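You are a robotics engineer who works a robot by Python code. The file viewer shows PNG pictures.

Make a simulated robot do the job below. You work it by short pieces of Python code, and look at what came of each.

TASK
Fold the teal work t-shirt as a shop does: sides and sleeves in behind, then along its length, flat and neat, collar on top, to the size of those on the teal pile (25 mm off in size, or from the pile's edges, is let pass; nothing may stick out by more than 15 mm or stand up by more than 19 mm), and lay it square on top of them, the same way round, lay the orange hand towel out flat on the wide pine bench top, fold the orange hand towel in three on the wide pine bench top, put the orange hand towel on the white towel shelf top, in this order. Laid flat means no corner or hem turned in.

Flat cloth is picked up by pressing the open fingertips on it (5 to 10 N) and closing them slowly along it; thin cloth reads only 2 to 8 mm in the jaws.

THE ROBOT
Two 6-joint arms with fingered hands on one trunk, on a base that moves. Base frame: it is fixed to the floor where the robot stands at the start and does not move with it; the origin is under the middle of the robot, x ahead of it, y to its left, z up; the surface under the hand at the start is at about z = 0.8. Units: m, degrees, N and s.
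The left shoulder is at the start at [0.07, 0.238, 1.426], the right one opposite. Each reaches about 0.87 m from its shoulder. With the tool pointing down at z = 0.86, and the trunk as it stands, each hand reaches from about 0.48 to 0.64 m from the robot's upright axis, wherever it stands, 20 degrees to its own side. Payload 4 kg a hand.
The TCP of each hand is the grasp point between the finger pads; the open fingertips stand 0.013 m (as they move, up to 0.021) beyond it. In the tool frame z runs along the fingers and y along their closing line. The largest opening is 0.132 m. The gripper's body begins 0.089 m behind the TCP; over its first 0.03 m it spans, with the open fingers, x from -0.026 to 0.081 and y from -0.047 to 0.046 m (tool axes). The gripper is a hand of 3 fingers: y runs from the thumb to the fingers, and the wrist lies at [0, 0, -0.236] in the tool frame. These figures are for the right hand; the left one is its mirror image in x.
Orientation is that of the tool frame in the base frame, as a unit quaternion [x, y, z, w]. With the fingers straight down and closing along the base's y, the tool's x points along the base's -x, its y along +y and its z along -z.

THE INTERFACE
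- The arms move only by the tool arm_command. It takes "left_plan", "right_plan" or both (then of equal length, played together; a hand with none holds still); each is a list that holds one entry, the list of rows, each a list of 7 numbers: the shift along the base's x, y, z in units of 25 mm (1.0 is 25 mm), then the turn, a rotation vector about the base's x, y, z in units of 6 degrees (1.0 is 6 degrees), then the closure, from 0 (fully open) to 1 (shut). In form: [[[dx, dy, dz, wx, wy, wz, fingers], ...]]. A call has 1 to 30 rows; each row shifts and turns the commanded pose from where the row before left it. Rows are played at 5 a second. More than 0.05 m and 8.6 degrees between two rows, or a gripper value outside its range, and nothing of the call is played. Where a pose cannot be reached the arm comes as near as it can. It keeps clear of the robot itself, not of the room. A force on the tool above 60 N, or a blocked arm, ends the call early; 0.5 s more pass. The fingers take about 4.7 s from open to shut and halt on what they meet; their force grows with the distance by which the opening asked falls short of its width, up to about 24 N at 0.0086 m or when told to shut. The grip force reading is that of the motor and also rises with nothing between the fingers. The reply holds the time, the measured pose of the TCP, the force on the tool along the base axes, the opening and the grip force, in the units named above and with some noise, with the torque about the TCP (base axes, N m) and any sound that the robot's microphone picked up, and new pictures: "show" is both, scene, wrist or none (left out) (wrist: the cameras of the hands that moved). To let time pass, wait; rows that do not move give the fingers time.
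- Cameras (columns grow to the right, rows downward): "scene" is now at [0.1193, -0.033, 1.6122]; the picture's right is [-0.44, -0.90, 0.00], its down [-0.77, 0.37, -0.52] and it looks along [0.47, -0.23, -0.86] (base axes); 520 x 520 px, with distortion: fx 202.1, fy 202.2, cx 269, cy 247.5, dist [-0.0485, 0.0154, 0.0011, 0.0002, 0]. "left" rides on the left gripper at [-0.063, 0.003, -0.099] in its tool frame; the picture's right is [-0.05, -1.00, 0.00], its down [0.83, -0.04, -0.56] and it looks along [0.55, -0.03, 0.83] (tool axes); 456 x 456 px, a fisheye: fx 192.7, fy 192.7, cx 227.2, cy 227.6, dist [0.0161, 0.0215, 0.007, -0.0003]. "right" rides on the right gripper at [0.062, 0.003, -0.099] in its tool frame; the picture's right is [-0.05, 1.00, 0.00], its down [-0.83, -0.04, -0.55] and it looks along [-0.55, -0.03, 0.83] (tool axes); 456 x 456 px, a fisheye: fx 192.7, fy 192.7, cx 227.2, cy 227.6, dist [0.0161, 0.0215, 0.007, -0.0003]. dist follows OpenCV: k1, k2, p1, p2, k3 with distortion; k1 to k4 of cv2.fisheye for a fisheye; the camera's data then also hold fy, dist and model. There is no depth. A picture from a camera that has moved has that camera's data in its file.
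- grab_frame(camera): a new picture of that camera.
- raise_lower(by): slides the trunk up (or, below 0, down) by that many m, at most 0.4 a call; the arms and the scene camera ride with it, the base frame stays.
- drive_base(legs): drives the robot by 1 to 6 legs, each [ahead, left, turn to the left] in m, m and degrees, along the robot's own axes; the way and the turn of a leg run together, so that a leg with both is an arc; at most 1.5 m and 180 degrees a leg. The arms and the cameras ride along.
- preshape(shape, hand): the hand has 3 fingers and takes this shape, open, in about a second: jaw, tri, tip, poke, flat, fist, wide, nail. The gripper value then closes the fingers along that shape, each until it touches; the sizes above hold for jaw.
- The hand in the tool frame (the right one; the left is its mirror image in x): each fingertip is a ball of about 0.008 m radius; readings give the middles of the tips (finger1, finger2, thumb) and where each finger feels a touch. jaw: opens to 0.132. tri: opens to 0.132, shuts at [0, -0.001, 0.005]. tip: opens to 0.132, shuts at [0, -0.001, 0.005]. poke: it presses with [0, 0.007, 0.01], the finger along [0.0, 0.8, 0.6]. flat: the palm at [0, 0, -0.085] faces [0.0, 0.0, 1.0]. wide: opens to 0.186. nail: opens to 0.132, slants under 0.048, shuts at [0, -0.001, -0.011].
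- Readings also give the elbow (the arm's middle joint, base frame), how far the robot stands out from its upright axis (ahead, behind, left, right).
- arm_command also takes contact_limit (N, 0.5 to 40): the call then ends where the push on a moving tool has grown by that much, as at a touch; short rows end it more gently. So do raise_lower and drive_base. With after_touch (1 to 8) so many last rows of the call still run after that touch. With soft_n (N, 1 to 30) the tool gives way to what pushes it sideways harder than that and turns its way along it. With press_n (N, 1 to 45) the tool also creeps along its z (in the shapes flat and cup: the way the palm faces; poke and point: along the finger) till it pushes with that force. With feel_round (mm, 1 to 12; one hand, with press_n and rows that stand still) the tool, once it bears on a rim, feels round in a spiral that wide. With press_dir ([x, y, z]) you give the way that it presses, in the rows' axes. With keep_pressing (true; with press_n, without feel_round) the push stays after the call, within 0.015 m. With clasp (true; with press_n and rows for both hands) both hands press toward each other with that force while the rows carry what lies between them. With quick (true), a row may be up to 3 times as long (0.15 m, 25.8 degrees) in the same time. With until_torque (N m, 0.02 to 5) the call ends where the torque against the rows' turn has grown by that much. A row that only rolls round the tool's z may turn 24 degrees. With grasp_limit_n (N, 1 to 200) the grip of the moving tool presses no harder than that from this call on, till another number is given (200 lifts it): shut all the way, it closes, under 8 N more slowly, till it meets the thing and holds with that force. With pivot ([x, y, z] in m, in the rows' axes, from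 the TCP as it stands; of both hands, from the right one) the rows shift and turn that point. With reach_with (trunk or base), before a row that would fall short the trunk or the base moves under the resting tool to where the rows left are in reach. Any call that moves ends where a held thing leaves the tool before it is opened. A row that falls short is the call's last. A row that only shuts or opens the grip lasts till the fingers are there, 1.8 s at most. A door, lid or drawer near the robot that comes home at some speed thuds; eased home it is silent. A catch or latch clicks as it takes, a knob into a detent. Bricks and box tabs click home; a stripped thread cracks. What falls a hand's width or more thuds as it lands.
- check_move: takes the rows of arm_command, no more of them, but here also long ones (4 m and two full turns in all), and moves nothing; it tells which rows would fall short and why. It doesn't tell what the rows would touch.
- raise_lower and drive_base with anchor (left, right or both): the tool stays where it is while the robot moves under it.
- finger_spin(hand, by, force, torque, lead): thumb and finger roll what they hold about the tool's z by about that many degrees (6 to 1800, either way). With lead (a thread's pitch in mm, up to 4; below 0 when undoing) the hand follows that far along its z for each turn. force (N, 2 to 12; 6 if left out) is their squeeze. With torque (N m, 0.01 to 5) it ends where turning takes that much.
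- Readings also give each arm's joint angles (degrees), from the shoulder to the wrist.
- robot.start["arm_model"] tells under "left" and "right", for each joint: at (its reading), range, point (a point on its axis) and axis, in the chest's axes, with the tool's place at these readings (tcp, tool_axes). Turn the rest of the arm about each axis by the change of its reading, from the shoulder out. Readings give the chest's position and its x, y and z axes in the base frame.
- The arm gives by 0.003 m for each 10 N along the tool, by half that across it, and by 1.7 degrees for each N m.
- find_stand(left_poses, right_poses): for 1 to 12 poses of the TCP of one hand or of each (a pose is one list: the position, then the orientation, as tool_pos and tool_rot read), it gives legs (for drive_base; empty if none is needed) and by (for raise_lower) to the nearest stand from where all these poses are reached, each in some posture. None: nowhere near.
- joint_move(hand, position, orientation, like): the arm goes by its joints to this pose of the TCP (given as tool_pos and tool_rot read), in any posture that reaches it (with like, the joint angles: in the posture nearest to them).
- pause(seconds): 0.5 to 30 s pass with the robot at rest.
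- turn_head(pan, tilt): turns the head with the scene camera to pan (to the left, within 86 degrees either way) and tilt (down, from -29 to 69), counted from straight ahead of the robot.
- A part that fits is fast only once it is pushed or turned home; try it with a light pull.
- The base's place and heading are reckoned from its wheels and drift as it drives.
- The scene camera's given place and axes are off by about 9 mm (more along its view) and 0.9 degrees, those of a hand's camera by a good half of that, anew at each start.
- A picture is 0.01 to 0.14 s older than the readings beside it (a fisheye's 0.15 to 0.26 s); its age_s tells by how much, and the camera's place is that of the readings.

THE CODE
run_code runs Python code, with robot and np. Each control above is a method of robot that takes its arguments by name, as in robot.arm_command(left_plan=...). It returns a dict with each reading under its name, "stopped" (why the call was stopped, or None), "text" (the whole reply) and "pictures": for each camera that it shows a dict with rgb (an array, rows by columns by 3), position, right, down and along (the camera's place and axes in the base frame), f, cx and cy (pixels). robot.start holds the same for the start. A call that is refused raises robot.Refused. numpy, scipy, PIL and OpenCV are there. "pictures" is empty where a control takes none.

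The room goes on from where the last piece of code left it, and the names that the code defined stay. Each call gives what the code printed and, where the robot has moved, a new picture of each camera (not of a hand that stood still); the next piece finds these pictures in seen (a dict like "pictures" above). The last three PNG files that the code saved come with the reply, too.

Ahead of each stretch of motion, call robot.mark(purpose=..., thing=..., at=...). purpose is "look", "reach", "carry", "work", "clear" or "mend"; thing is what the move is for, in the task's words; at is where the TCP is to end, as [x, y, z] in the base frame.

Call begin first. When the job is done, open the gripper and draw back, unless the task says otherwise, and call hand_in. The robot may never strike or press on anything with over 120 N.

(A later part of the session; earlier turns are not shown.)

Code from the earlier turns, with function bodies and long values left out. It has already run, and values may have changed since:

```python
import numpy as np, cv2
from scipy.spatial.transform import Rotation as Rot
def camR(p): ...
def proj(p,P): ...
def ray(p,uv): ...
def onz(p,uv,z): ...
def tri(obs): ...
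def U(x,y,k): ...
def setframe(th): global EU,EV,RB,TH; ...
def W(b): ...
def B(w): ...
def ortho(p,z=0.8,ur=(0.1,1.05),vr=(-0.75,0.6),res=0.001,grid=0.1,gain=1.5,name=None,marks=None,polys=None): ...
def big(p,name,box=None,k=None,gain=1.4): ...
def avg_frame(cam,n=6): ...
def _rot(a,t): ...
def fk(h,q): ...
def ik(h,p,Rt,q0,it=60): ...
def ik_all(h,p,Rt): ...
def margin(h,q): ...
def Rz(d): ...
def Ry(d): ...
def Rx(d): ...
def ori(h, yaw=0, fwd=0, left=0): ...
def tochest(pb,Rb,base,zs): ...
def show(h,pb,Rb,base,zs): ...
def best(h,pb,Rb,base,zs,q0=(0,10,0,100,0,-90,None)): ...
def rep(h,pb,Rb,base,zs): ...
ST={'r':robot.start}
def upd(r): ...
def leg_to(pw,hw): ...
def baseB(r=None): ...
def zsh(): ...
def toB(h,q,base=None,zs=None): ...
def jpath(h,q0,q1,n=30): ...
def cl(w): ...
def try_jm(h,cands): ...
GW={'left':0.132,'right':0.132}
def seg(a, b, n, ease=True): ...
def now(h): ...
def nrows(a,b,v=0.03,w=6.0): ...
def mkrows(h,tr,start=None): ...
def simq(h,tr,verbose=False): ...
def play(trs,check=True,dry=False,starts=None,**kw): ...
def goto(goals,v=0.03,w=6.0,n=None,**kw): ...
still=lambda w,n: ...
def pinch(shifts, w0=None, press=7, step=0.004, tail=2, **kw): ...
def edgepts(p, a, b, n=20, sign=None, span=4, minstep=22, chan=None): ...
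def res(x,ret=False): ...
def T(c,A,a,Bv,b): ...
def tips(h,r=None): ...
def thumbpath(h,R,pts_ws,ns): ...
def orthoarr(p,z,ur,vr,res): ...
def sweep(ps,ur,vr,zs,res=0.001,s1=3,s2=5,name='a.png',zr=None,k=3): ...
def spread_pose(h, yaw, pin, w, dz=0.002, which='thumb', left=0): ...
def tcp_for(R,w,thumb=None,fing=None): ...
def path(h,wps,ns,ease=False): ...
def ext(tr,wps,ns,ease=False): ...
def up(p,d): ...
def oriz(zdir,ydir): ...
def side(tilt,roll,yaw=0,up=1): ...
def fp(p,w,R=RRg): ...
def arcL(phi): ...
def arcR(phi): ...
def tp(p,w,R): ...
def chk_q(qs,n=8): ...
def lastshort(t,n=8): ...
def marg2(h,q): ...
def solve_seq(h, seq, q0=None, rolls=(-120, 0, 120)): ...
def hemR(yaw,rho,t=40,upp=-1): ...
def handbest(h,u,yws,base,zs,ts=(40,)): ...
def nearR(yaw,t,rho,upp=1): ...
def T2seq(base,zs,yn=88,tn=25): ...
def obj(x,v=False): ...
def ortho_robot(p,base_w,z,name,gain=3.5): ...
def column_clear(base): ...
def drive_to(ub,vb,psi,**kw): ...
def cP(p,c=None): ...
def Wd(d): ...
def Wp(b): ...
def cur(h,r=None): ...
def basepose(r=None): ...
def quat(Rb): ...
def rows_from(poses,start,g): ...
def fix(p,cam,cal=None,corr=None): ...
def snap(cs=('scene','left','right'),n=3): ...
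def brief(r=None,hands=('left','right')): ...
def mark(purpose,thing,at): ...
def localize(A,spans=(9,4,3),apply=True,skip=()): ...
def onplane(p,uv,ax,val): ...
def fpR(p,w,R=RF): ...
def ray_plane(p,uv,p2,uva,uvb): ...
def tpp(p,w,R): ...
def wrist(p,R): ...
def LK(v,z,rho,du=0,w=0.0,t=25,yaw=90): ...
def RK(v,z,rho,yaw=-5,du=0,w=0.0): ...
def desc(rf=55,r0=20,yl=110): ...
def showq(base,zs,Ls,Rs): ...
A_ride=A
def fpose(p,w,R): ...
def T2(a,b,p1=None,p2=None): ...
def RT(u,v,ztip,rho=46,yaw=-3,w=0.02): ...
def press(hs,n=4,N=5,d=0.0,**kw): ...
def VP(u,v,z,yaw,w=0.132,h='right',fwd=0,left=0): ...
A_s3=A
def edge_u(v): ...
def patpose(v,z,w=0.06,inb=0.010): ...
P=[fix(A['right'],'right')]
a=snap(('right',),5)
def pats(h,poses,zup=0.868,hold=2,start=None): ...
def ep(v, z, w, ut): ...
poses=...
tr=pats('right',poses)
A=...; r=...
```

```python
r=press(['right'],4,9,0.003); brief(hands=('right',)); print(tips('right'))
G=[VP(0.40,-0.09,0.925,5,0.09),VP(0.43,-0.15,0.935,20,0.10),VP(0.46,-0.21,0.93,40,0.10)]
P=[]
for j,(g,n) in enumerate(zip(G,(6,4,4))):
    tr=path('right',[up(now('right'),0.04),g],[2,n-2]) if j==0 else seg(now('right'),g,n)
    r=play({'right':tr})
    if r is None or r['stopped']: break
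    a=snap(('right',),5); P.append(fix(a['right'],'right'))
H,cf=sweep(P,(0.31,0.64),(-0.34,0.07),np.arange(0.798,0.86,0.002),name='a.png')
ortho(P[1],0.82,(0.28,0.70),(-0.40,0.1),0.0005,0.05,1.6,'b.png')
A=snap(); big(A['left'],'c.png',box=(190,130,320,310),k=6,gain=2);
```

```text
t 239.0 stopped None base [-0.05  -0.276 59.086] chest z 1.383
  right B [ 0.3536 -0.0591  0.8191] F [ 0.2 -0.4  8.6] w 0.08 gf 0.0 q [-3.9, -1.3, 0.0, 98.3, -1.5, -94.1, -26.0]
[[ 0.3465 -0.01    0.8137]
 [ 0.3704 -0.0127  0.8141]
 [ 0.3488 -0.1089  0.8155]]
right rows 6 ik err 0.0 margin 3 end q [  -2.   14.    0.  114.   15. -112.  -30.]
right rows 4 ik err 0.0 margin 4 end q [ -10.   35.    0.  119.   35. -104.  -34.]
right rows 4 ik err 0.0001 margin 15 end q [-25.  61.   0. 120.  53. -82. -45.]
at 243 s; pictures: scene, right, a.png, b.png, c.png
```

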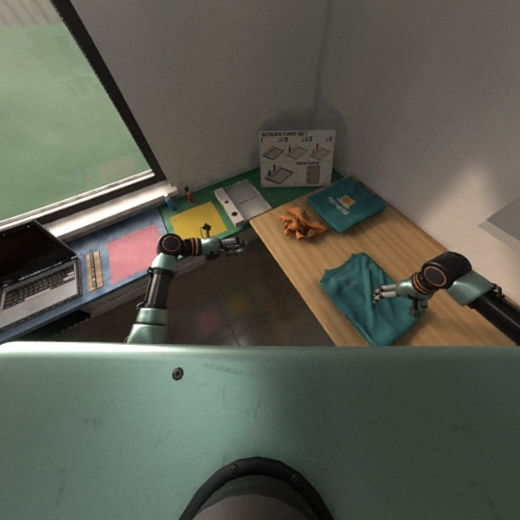

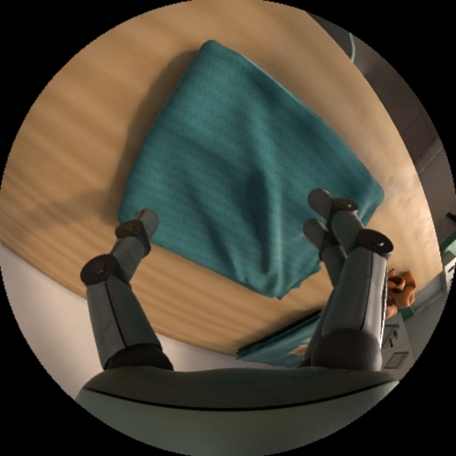

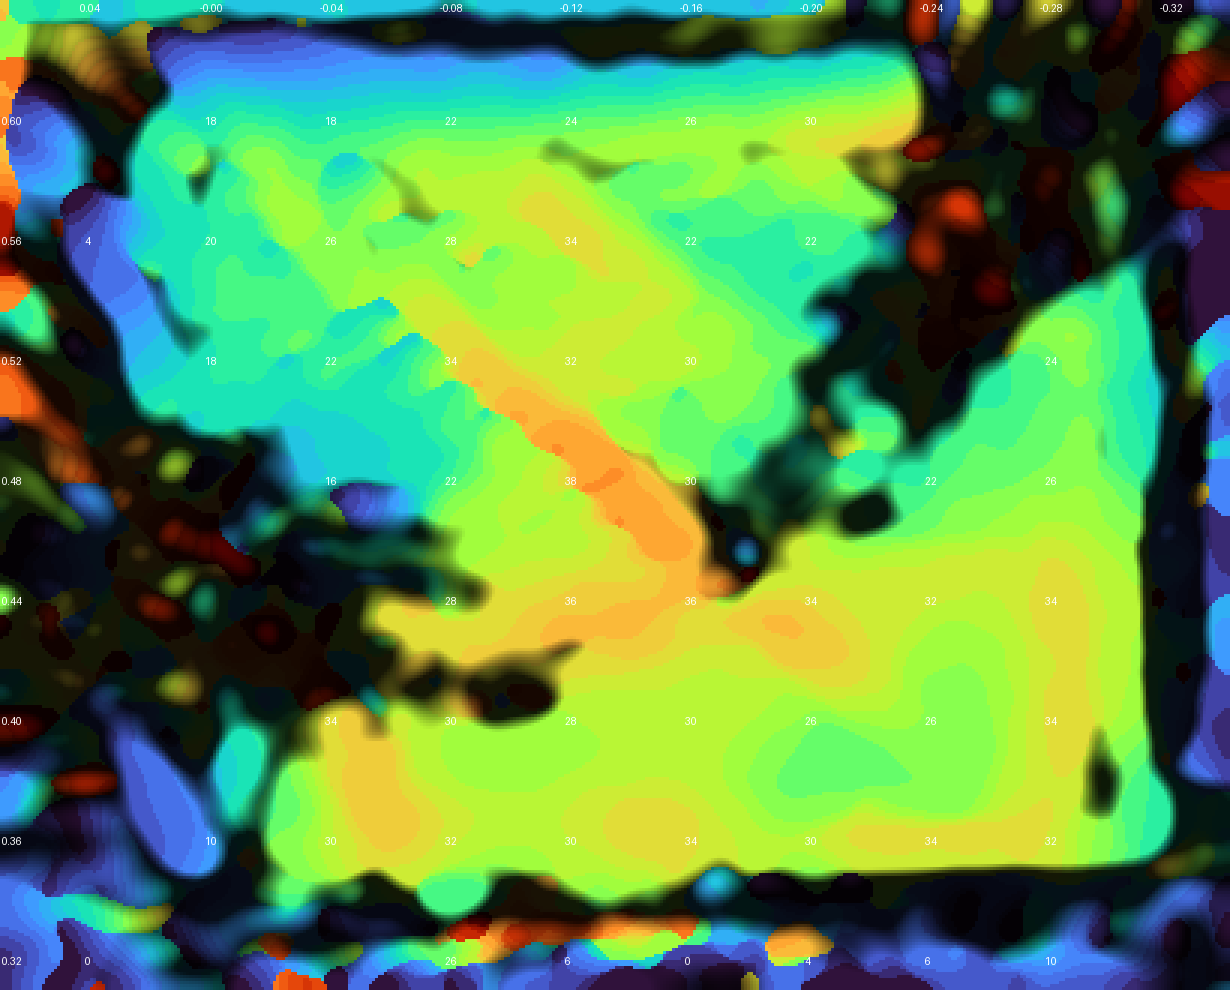

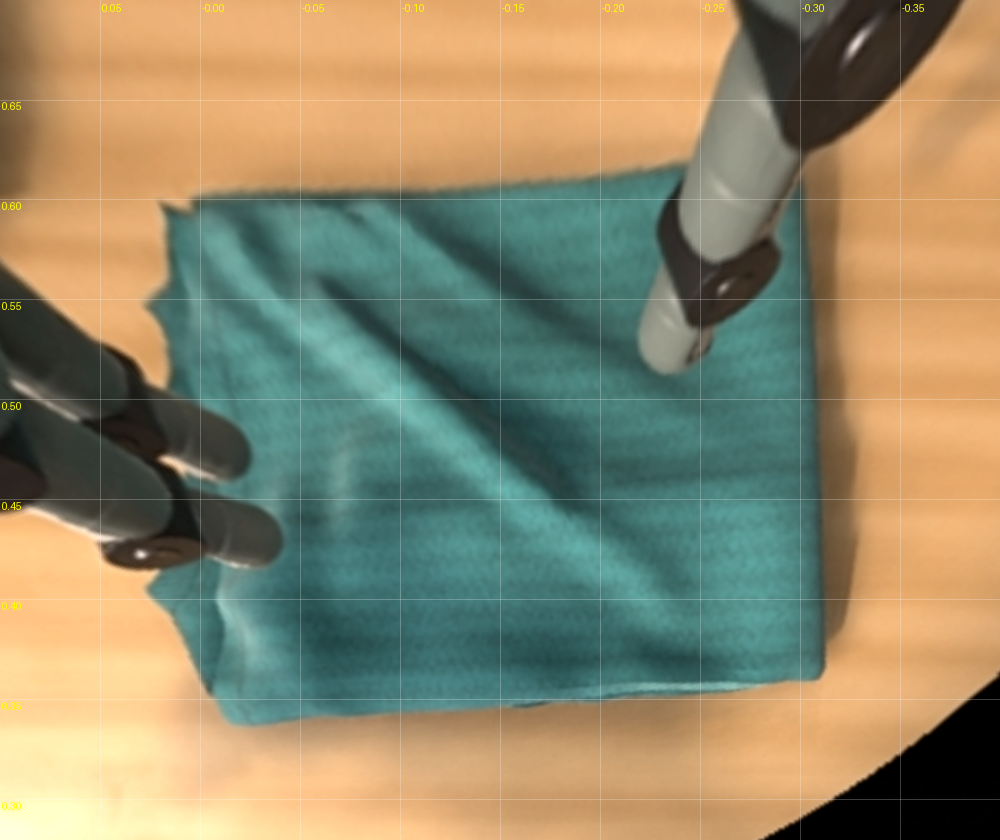

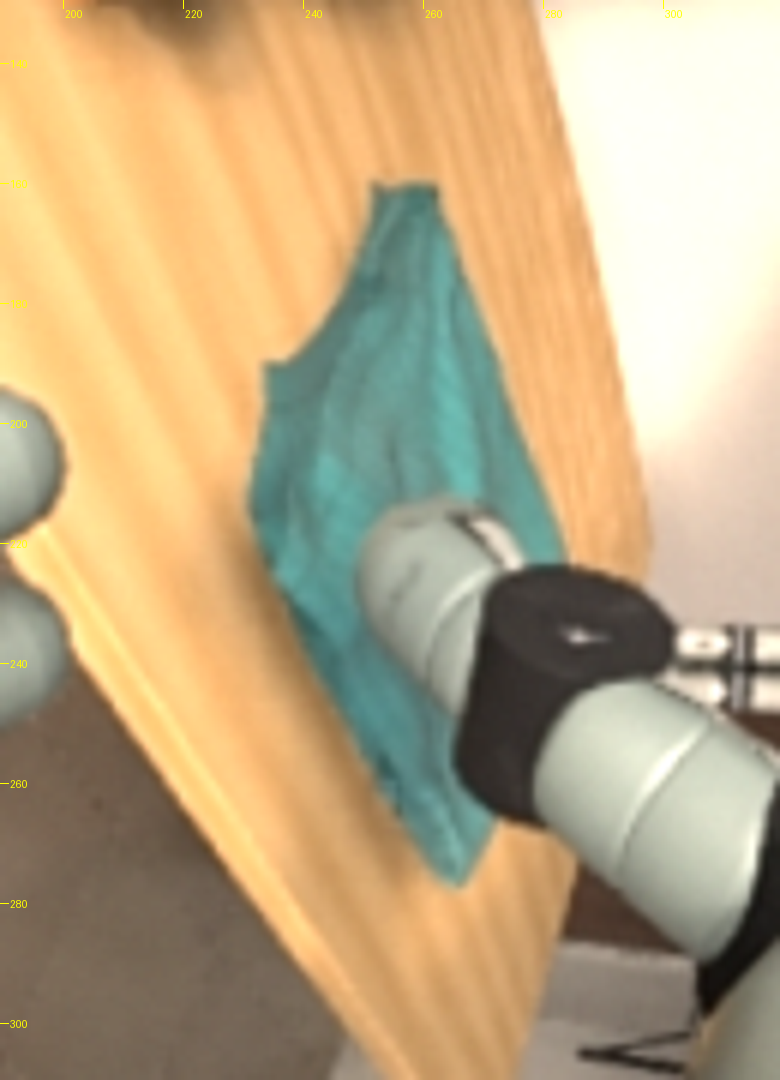

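```python
def TP(th,yaw,w,z,h='right'):   # pose with the thumb over th
    R=ori(h,yaw); p=tcp_for(R,w,thumb=[th[0],th[1],0.8]); p[2]=z; return (p,R,w)
def pat(h,g,N=8,n=4,zup=0.868):
    tr=pats(h,[g],zup,hold=0)
    qs,e,mm=simq(h,tr)
    if e>0.002: print('ik',e,mm); return None
    r=play({h:tr},check=False)
    if r['stopped']: print(r['stopped']); return None
    r=press([h],n,N,0.002); print(np.round(cur(h)[0],3),np.round(B(r[h+'_ft_force']),1),r['stopped']); return r
seq=[TP((0.452,-0.297),84,0.045,0.828),TP((0.43,-0.195),55,0.058,0.830),TP((0.475,-0.135),50,0.058,0.833)]
for g in seq:
    print(simq('right',[g])[1:],g[0])
mark('work','teal work t-shirt',seq[-1][0])
for g in seq:
    if not pat('right',g): break
```

```text
(np.float64(3.7298974214414417e-06), np.float64(24.41230966780126)) [ 0.4209 -0.2937  0.828 ]
(np.float64(3.0311282362166816e-06), np.float64(24.916358995633374)) [ 0.399  -0.1733  0.83  ]
(np.float64(3.370958648229527e-05), np.float64(21.753178471305347)) [ 0.446  -0.1107  0.833 ]
[ 0.42  -0.294  0.824] [ 1.2 -0.2  3.5] None
[ 0.399 -0.173  0.824] [ 0.5 -0.9  6.4] None
[ 0.446 -0.111  0.823] [ 0.7 -1.1  6.4] None
at 255 s; pictures: scene, right
```

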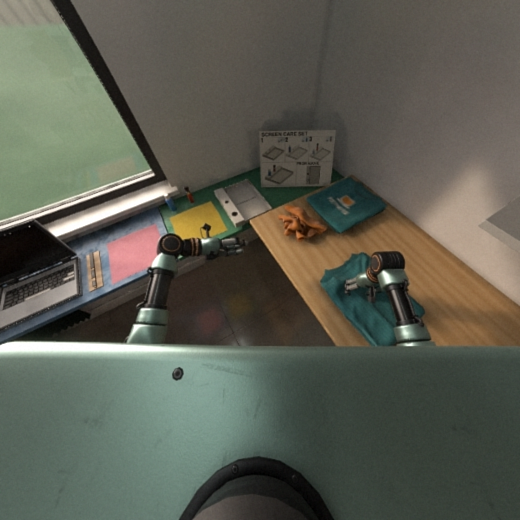

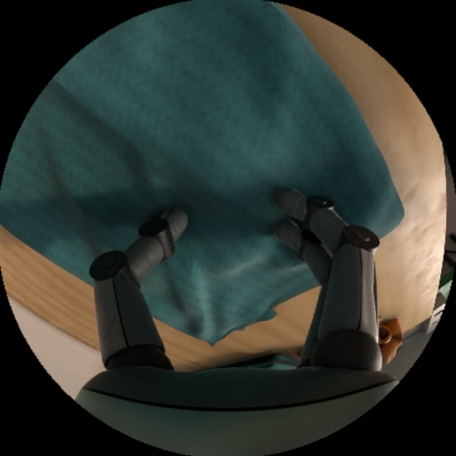

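```python
mark('reach','teal work t-shirt',[0.478,-0.165,0.81])
g=VP(0.478,-0.165,0.90,25,0.132)
tr=path('right',[up(now('right'),0.04),g],[2,11]); tr=[(p,R,min(0.132,0.058+0.0058*(i+1))) for i,(p,R,w) in enumerate(tr)]
r=play({'right':tr})
r=upd(robot.preshape(shape='wide',hand='right')); GW['right']=0.132; brief(hands=('right',)); print(r['right_fingertips'])
A=snap(); ortho(fix(A['right'],'right'),0.82,(0.28,0.70),(-0.40,0.1),0.0005,0.05,1.6,'b.png'); ortho(fix(A['scene'],'scene'),0.81,(0.28,0.70),(-0.40,0.1),0.0005,0.05,1.6,'c.png');
```

```text
right rows 13 ik err 0.0 margin 17 end q [-10.  40.   0. 109.  39. -94. -44.]
t 259.2 stopped None base [-0.05  -0.276 59.086] chest z 1.3829
  right B [ 0.4781 -0.1653  0.8971] F [ 0.5  0.  -0.4] w 0.185 gf 0.1 q [-9.8, 38.6, 0.0, 108.7, 38.2, -95.2, -44.4]
[[0.0127, 0.1009, -0.0122], [-0.0117, 0.102, -0.0118], [0.0002, -0.1013, -0.0154]]
at 259 s; pictures: scene, right, b.png, c.png
```

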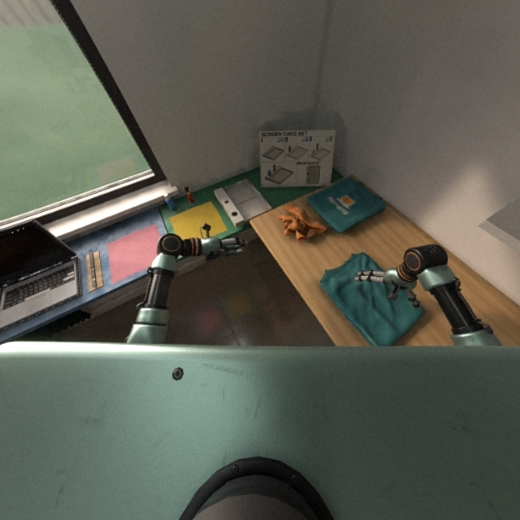

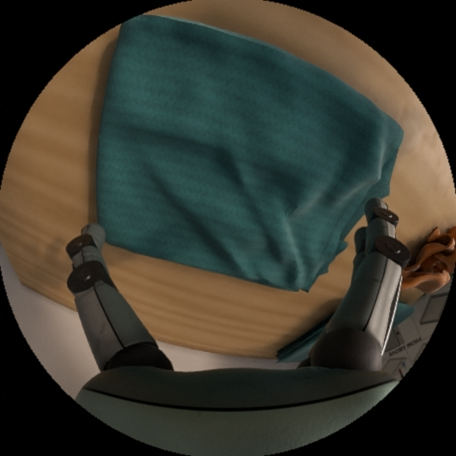

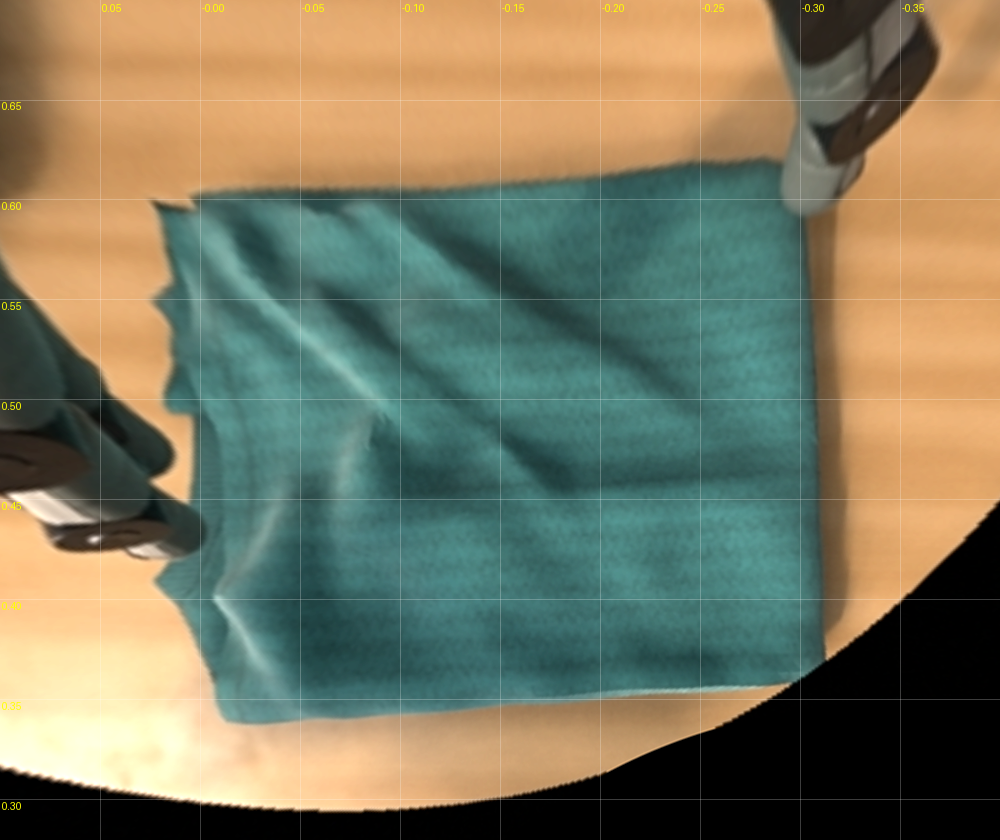

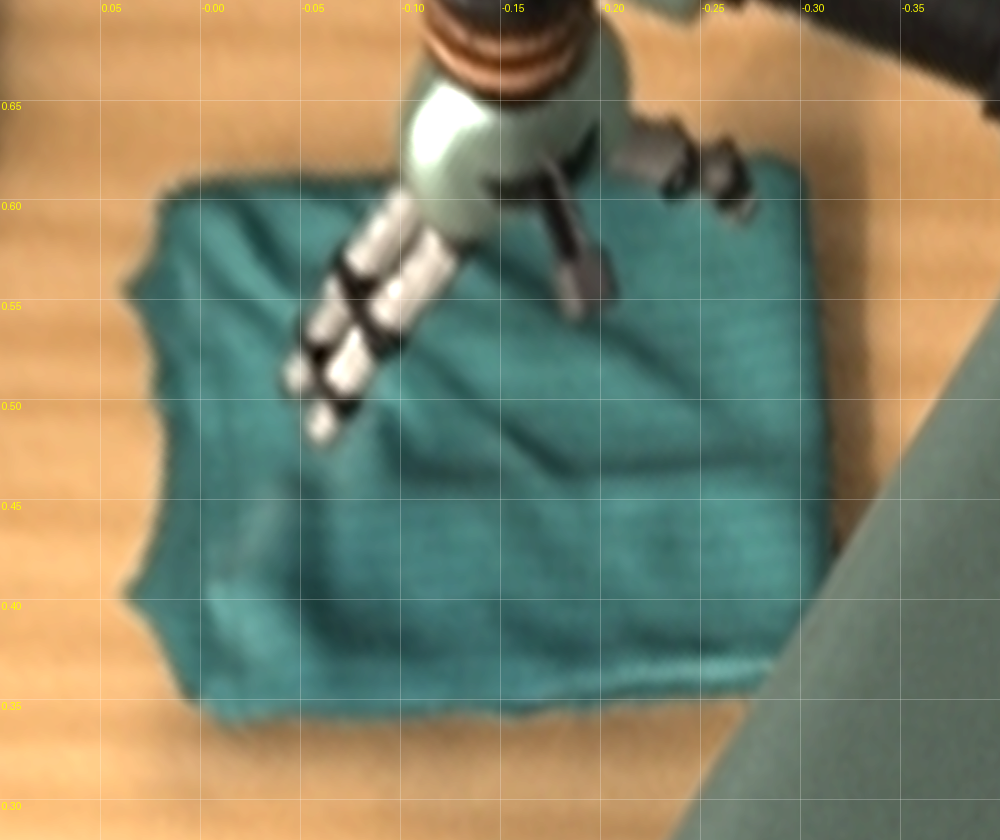

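```python
def tilt_y(R,deg):   # raise the fingers' side by deg
    ax=np.cross(R[:,1],[0,0,1]); ax/=np.linalg.norm(ax); return Rot.from_rotvec(ax*np.radians(deg)).as_matrix()@R
R0=tilt_y(ori('right',25),2.0); print(R0[:,1])
r0=ST['r']; tq0=np.array(r0['right_torque']); f0=np.array(r0['right_ft_force'])
r=goto({'right':(np.array([0.478,-0.165,0.812]),R0,0.132)},n=6,check=False)
r=press(['right'],6,6,0.002); brief(hands=('right',)); print(tips('right'))
F=B(np.array(r['right_ft_force'])-f0); Tq=B(np.array(r['right_torque'])-tq0); print(F,Tq,'centre of pressure along y',np.array([-Tq[1],Tq[0],0])@R0[:,1]/F[2])
```

```text
[-0.4224  0.9058  0.0349]
t 262.2 stopped None base [-0.05  -0.276 59.086] chest z 1.3829
  right B [ 0.4783 -0.1656  0.8029] F [ 0.7 -0.   4.1] w 0.1859 gf 0.0 q [-9.5, 28.9, 0.0, 93.5, 29.9, -82.2, -54.4]
[[ 0.4234 -0.0775  0.8192]
 [ 0.4464 -0.0686  0.819 ]
 [ 0.5213 -0.2588  0.8158]]
[ 0.1307 -0.0541  4.5   ] [-0.1963 -0.0488 -0.01  ] centre of pressure along y -0.04408447582474148
at 262 s; pictures: scene, right
```

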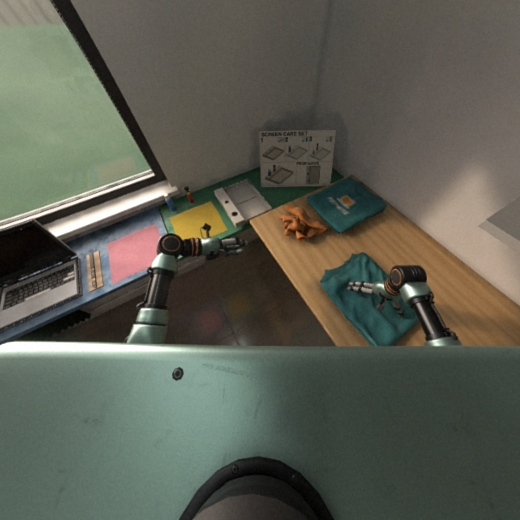

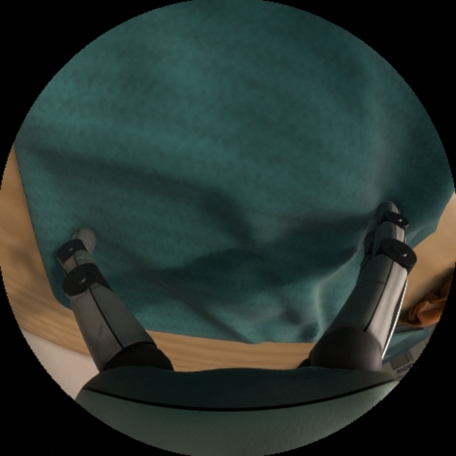

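```python
p0,Rc,_=now('right')
mark('work','teal work t-shirt',[0.38,-0.135,p0[2]])
def rotpose(s): return (p0+np.array([-0.098,0.03,0])*s**1.5,Rz(87.5*s)@tilt_y(ori('right',25),1.65),0.132)
tr=[rotpose(s) for s in np.r_[0,0.02,np.linspace(0.06,0.46,9)]]
full=[rotpose(s) for s in np.linspace(0,1,18)]
print(simq('right',full)[1:])
r=play({'right':tr},press_n=7,press_dir=[0,0,-1]); brief(hands=('right',))
A=snap(); ortho(fix(A['scene'],'scene'),0.81,(0.2,0.75),(-0.45,0.15),0.0006,0.05,1.6,'a.png'); big(A['right'],'b.png',k=2,gain=1.6); big(A['left'],'c.png',box=(190,130,320,310),k=6,gain=2);
```

```text
(np.float64(0.00019999964597290187), np.float64(24.308353572246617))
right rows 11 ik err 0.0001 margin 30 end q [-10.  25.   0.  96.  26. -85. -94.]
t 264.9 stopped None base [-0.05  -0.276 59.086] chest z 1.3829
  right B [ 0.4487 -0.1555  0.8009] F [ 2.6 -1.1  6.4] w 0.1859 gf 0.1 q [-9.6, 24.1, 0.0, 95.7, 25.1, -85.6, -93.4]
at 265 s; pictures: scene, right, a.png, b.png, c.png
```

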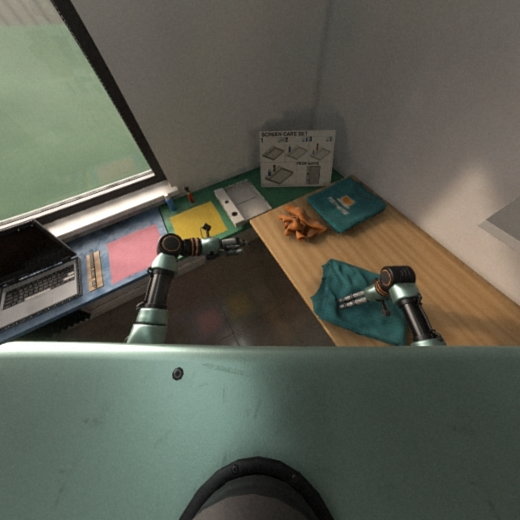

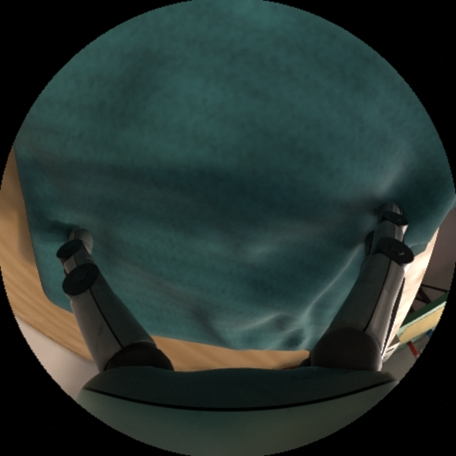

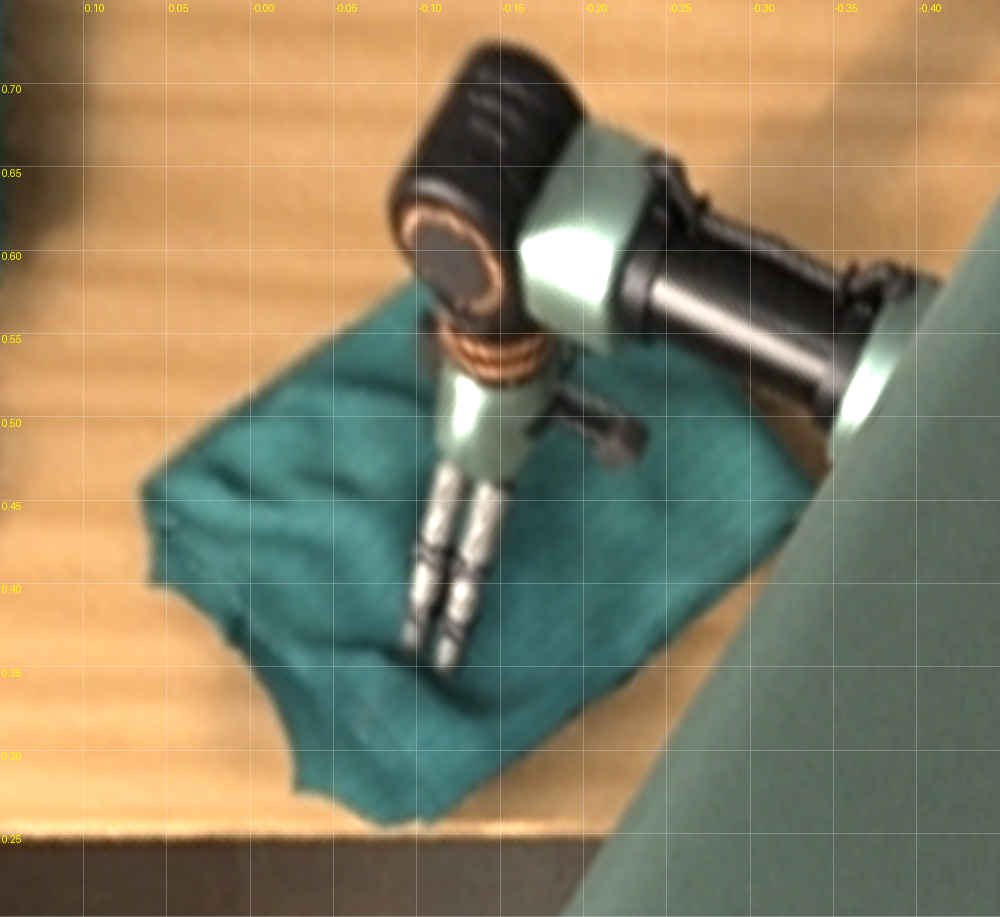

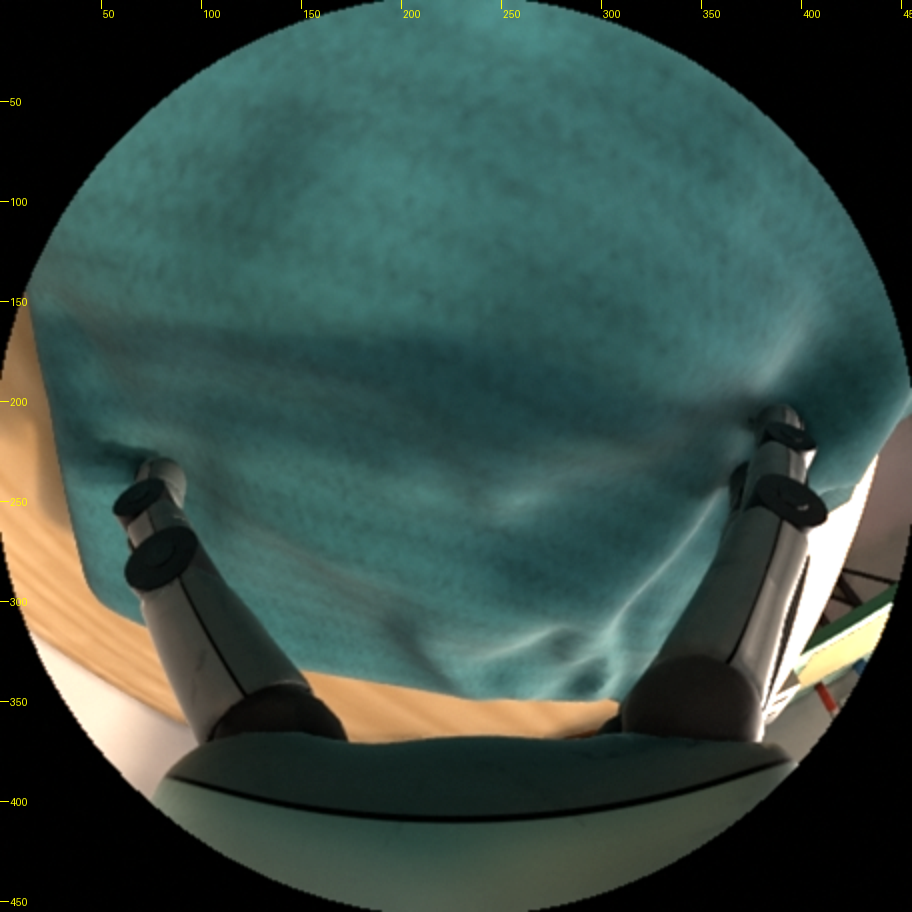

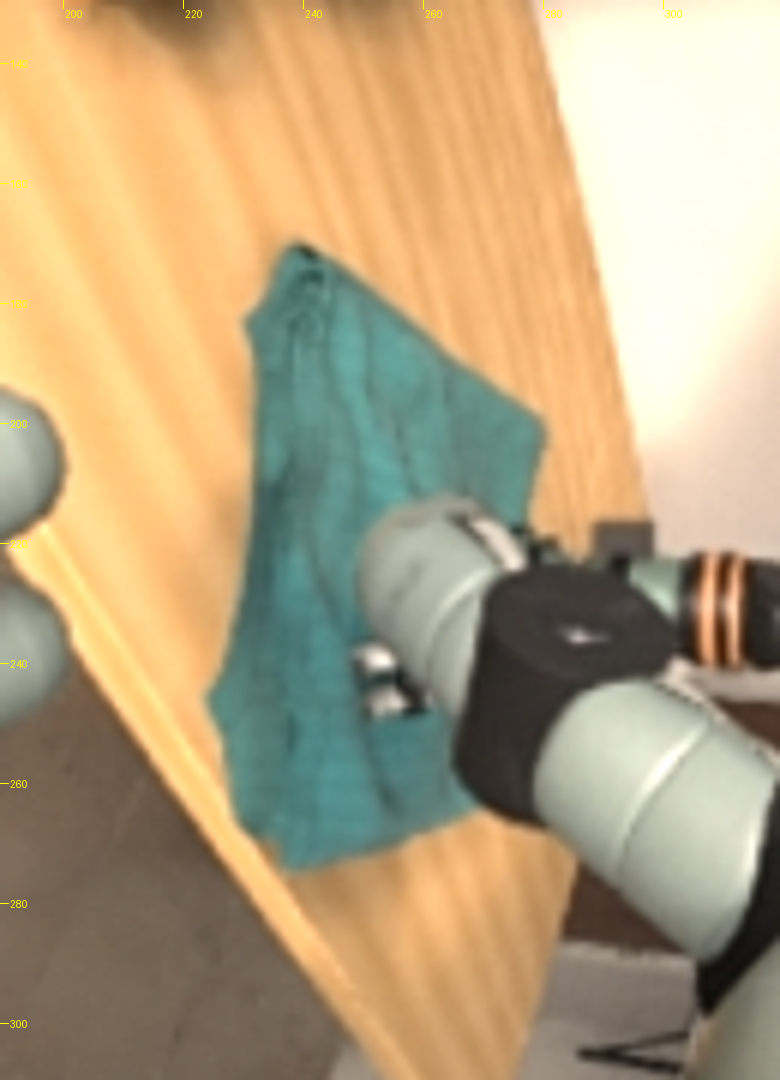

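```python
pz=cur('right')[0][2]
def rotpose(s): return (np.array([p0[0],p0[1],pz])+np.array([-0.088,0.03,0])*s**1.4,Rz(90*s)@tilt_y(ori('right',25),1.65),0.132)
tr=[rotpose(s) for s in np.r_[0.47,np.linspace(0.52,0.97,9),1.0,1.0]]
r=play({'right':tr},press_n=7,press_dir=[0,0,-1]); brief(hands=('right',)); print(tips('right'))
A=snap(); ortho(fix(A['scene'],'scene'),0.81,(0.15,0.70),(-0.45,0.15),0.0006,0.05,1.6,'a.png'); big(A['right'],'b.png',k=2,gain=1.6); big(A['left'],'c.png',box=(170,130,320,330),k=5,gain=2);
```

```text
right rows 12 ik err 0.0002 margin 25 end q [ -11.   14.    0.  100.   15.  -90. -143.]
t 267.8 stopped None base [-0.05  -0.276 59.086] chest z 1.383
  right B [ 0.3894 -0.134   0.8012] F [ 2.  -1.4  7.9] w 0.1856 gf 0.1 q [-10.9, 13.0, 0.0, 100.5, 13.6, -90.4, -143.9]
[[ 0.3029 -0.1883  0.8158]
 [ 0.2925 -0.1665  0.8168]
 [ 0.4824 -0.0904  0.8144]]
at 268 s; pictures: scene, right, a.png, b.png, c.png
```

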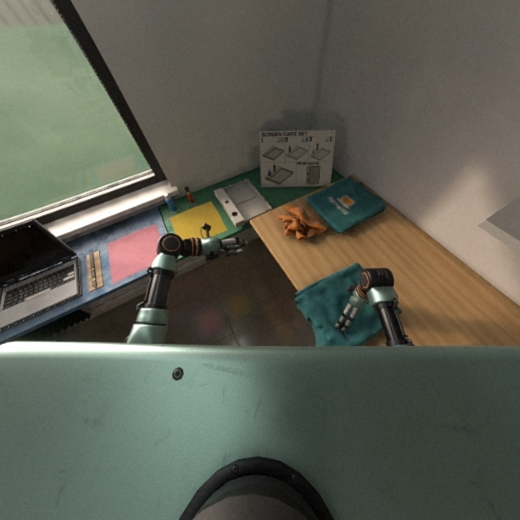

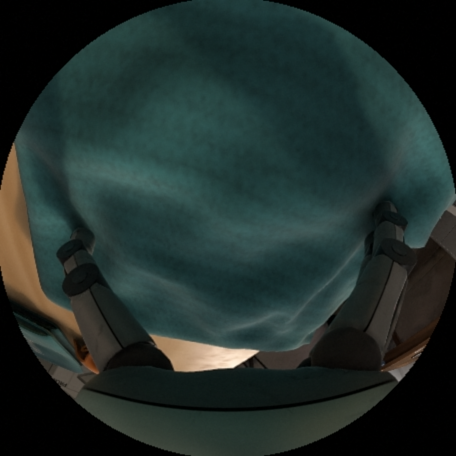

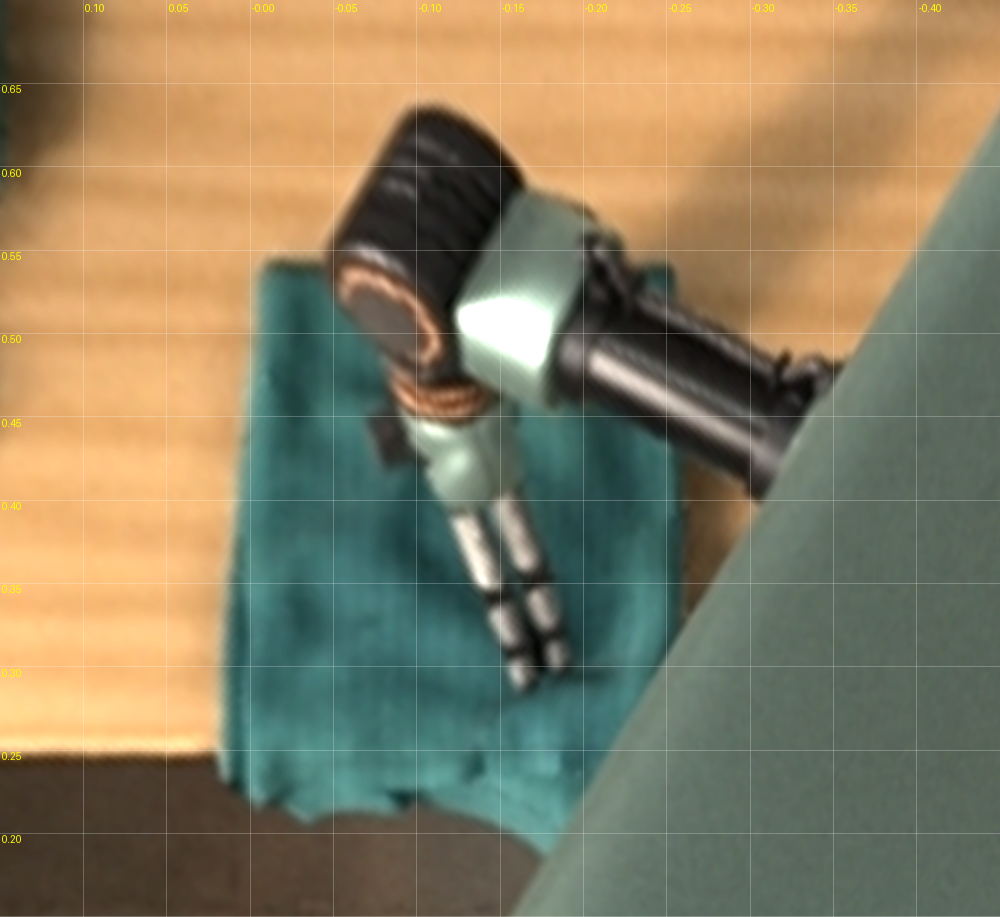

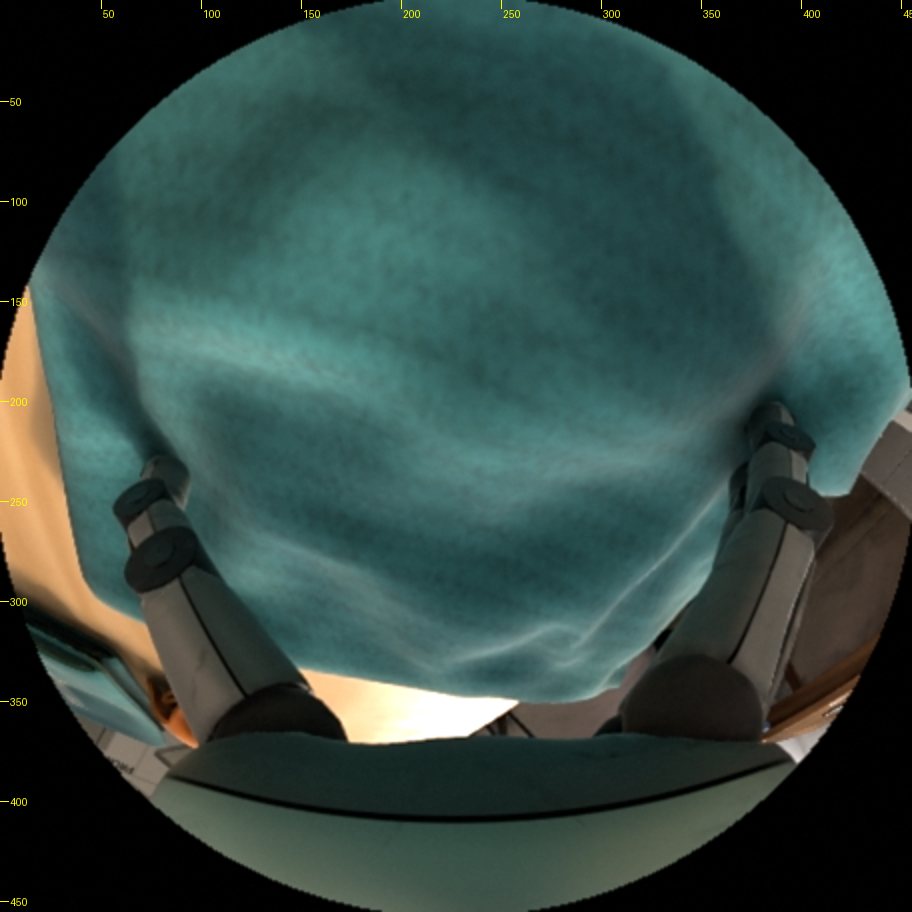

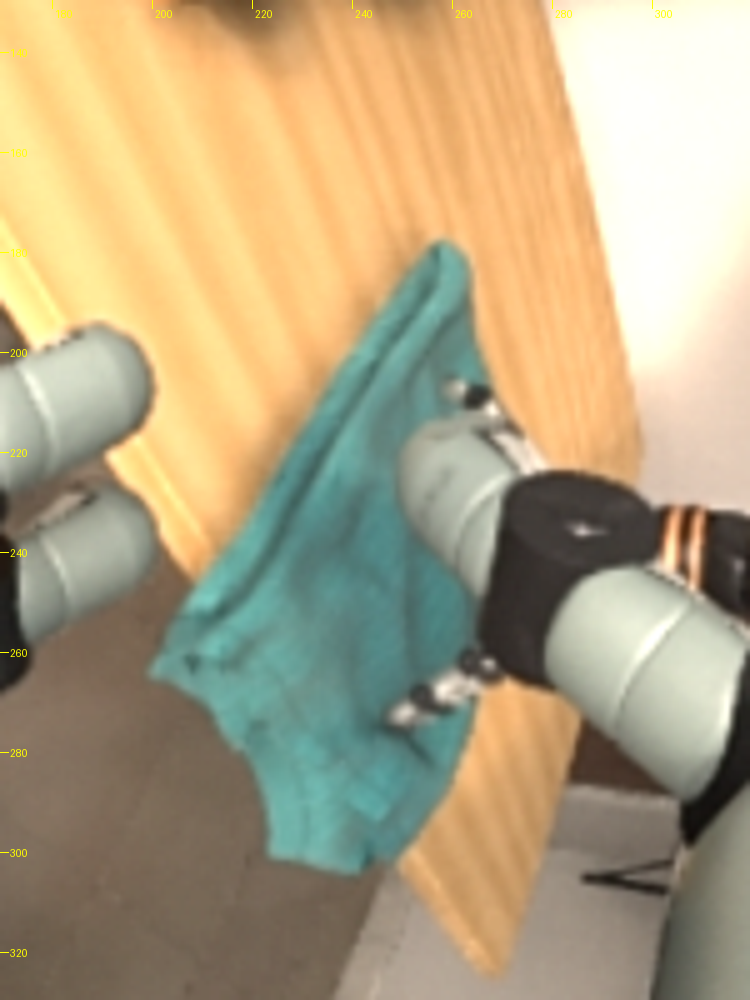

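```python
p,R,w=now('right')
g=(p+[-0.013,0,0],Rz(1.5)@R,w)
r=play({'right':seg(now('right'),g,3)+[g]},check=False,press_n=6,press_dir=[0,0,-1])
mark('clear','teal work t-shirt',g[0]+[0,0,0.1])
r=goto({'right':up(now('right'),0.085)},n=5,check=False)
r=upd(robot.preshape(shape='jaw',hand='right')); brief()
A=snap(); A_rot=A
ortho(fix(A['scene'],'scene'),0.81,(0.15,0.70),(-0.45,0.15),0.0006,0.05,1.6,'a.png'); big(A['right'],'b.png',k=2,gain=1.6); big(A['left'],'c.png',box=(170,130,320,330),k=5,gain=2);
```

```text
t 271.9 stopped None base [-0.05  -0.276 59.086] chest z 1.3828
  left B [0.1234 0.2127 0.9834] F [-2.   0.4 -0.6] w 0.0304 gf 0.1 q [3.0, 11.6, 0.0, 96.7, 69.3, -74.7, 89.8]
  right B [ 0.3754 -0.1356  0.8829] F [ 0.9 -0.3 -0.3] w 0.1318 gf 0.0 q [-11.6, 15.6, 0.0, 116.0, 17.2, -105.1, -140.7]
at 272 s; pictures: scene, right, a.png, b.png, c.png
```

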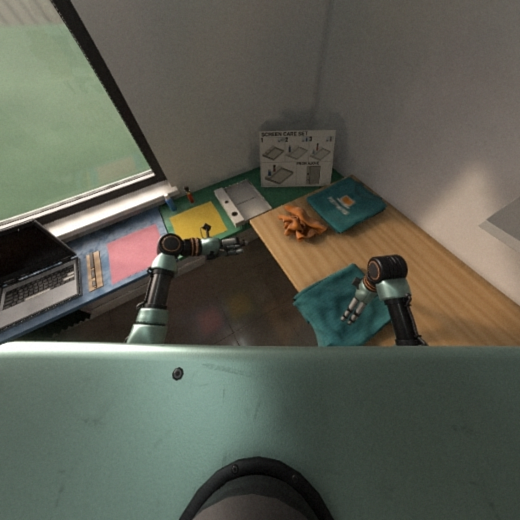

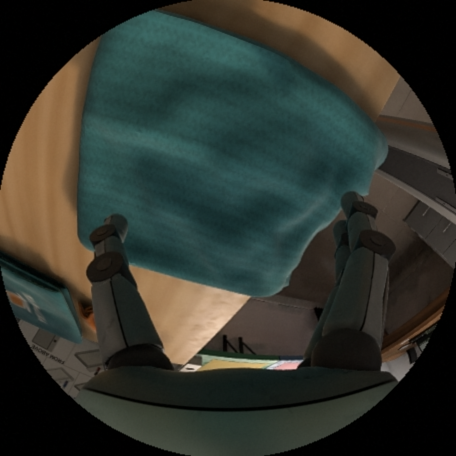

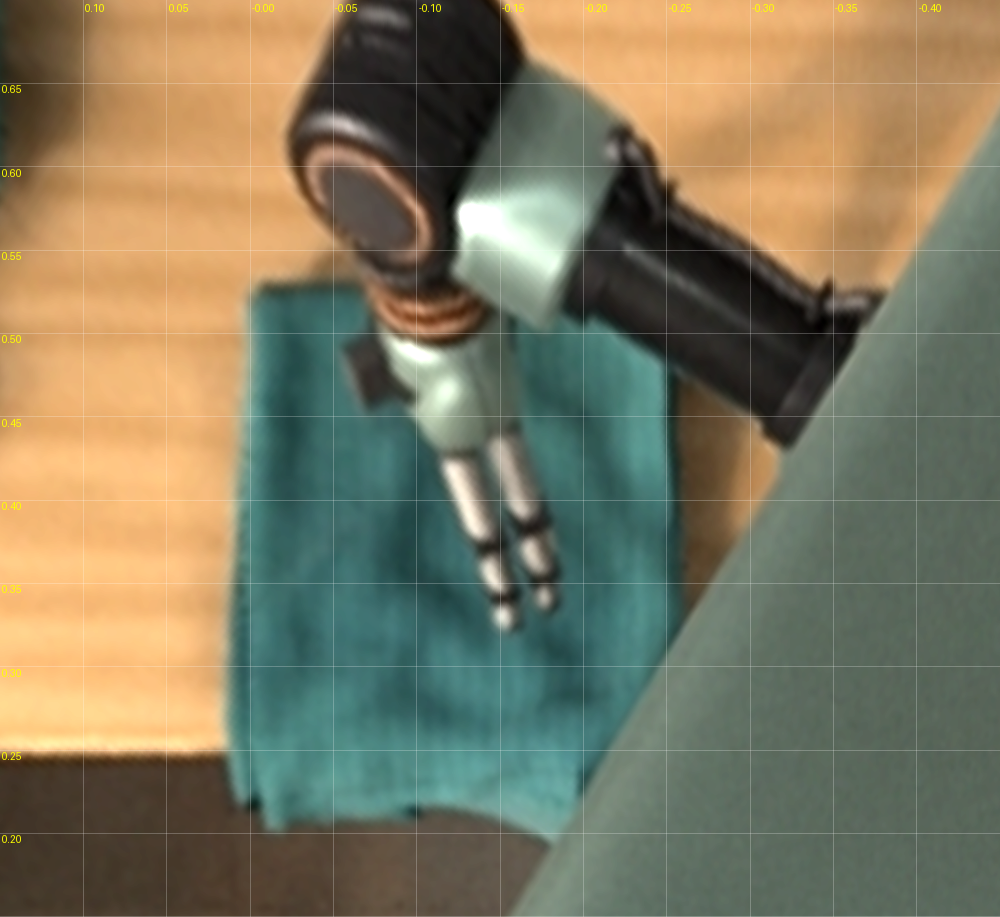

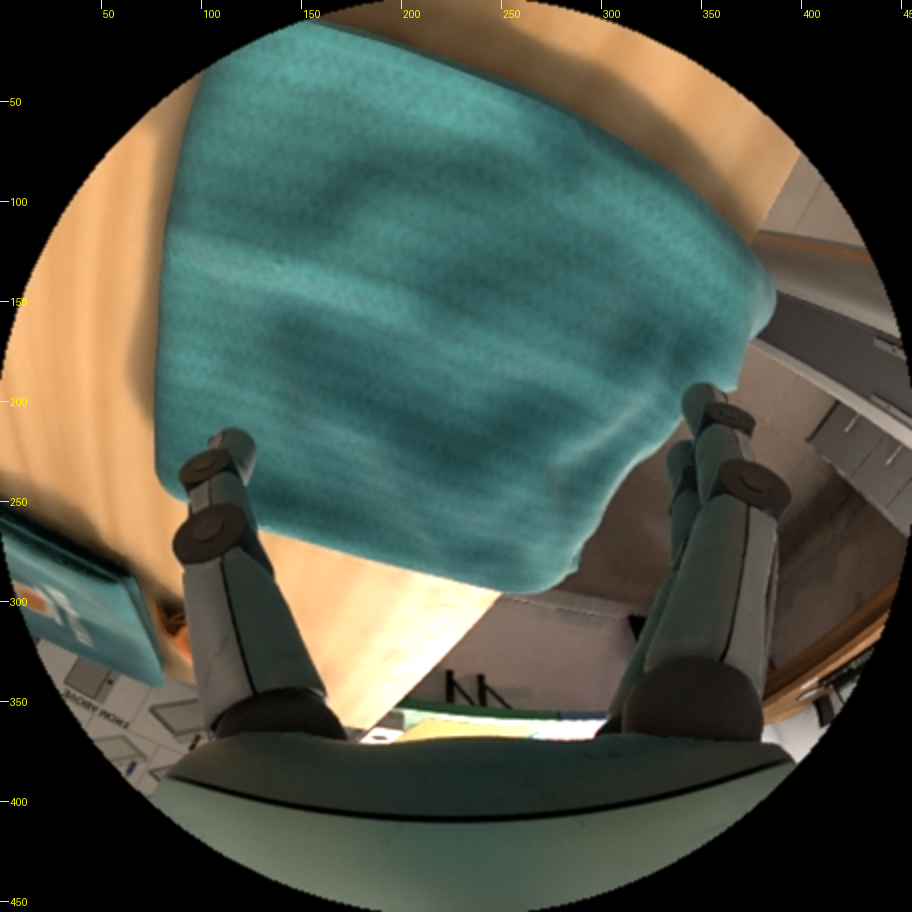

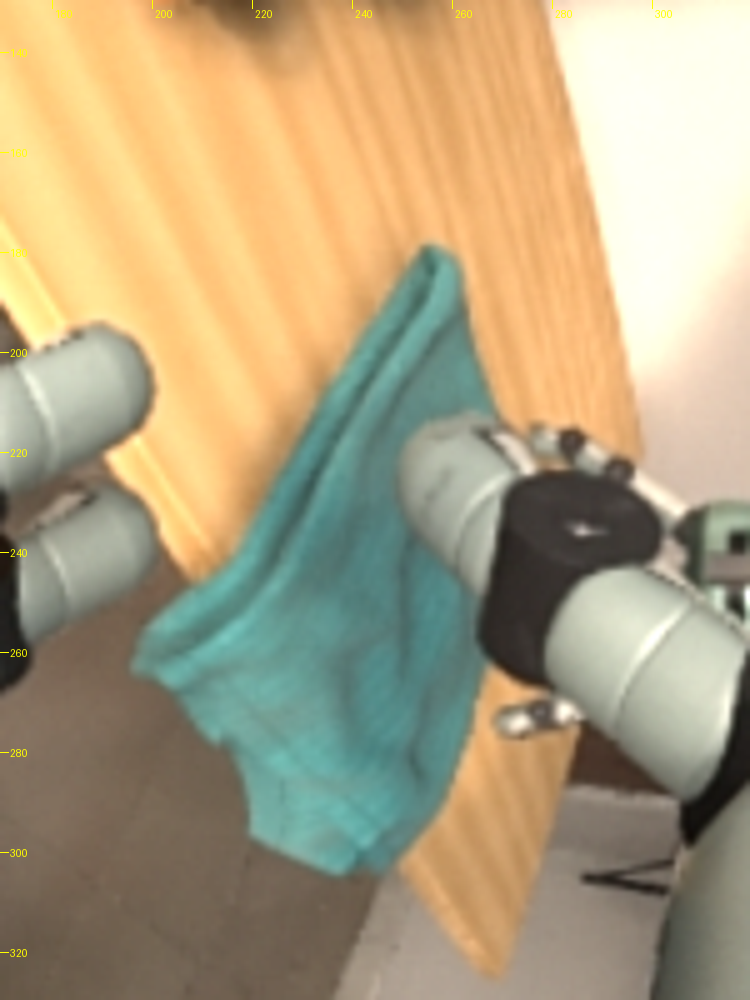

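```python
big(A_ride['scene'],'a.png',box=(180,70,330,190),k=7); big(A_rot['scene'],'b.png',box=(245,115,395,240),k=7); big(A_s3['right'],'c.png',box=(200,100,456,380),k=4,gain=1.8);
```

```text
at 272 s; pictures: a.png, b.png, c.png
```

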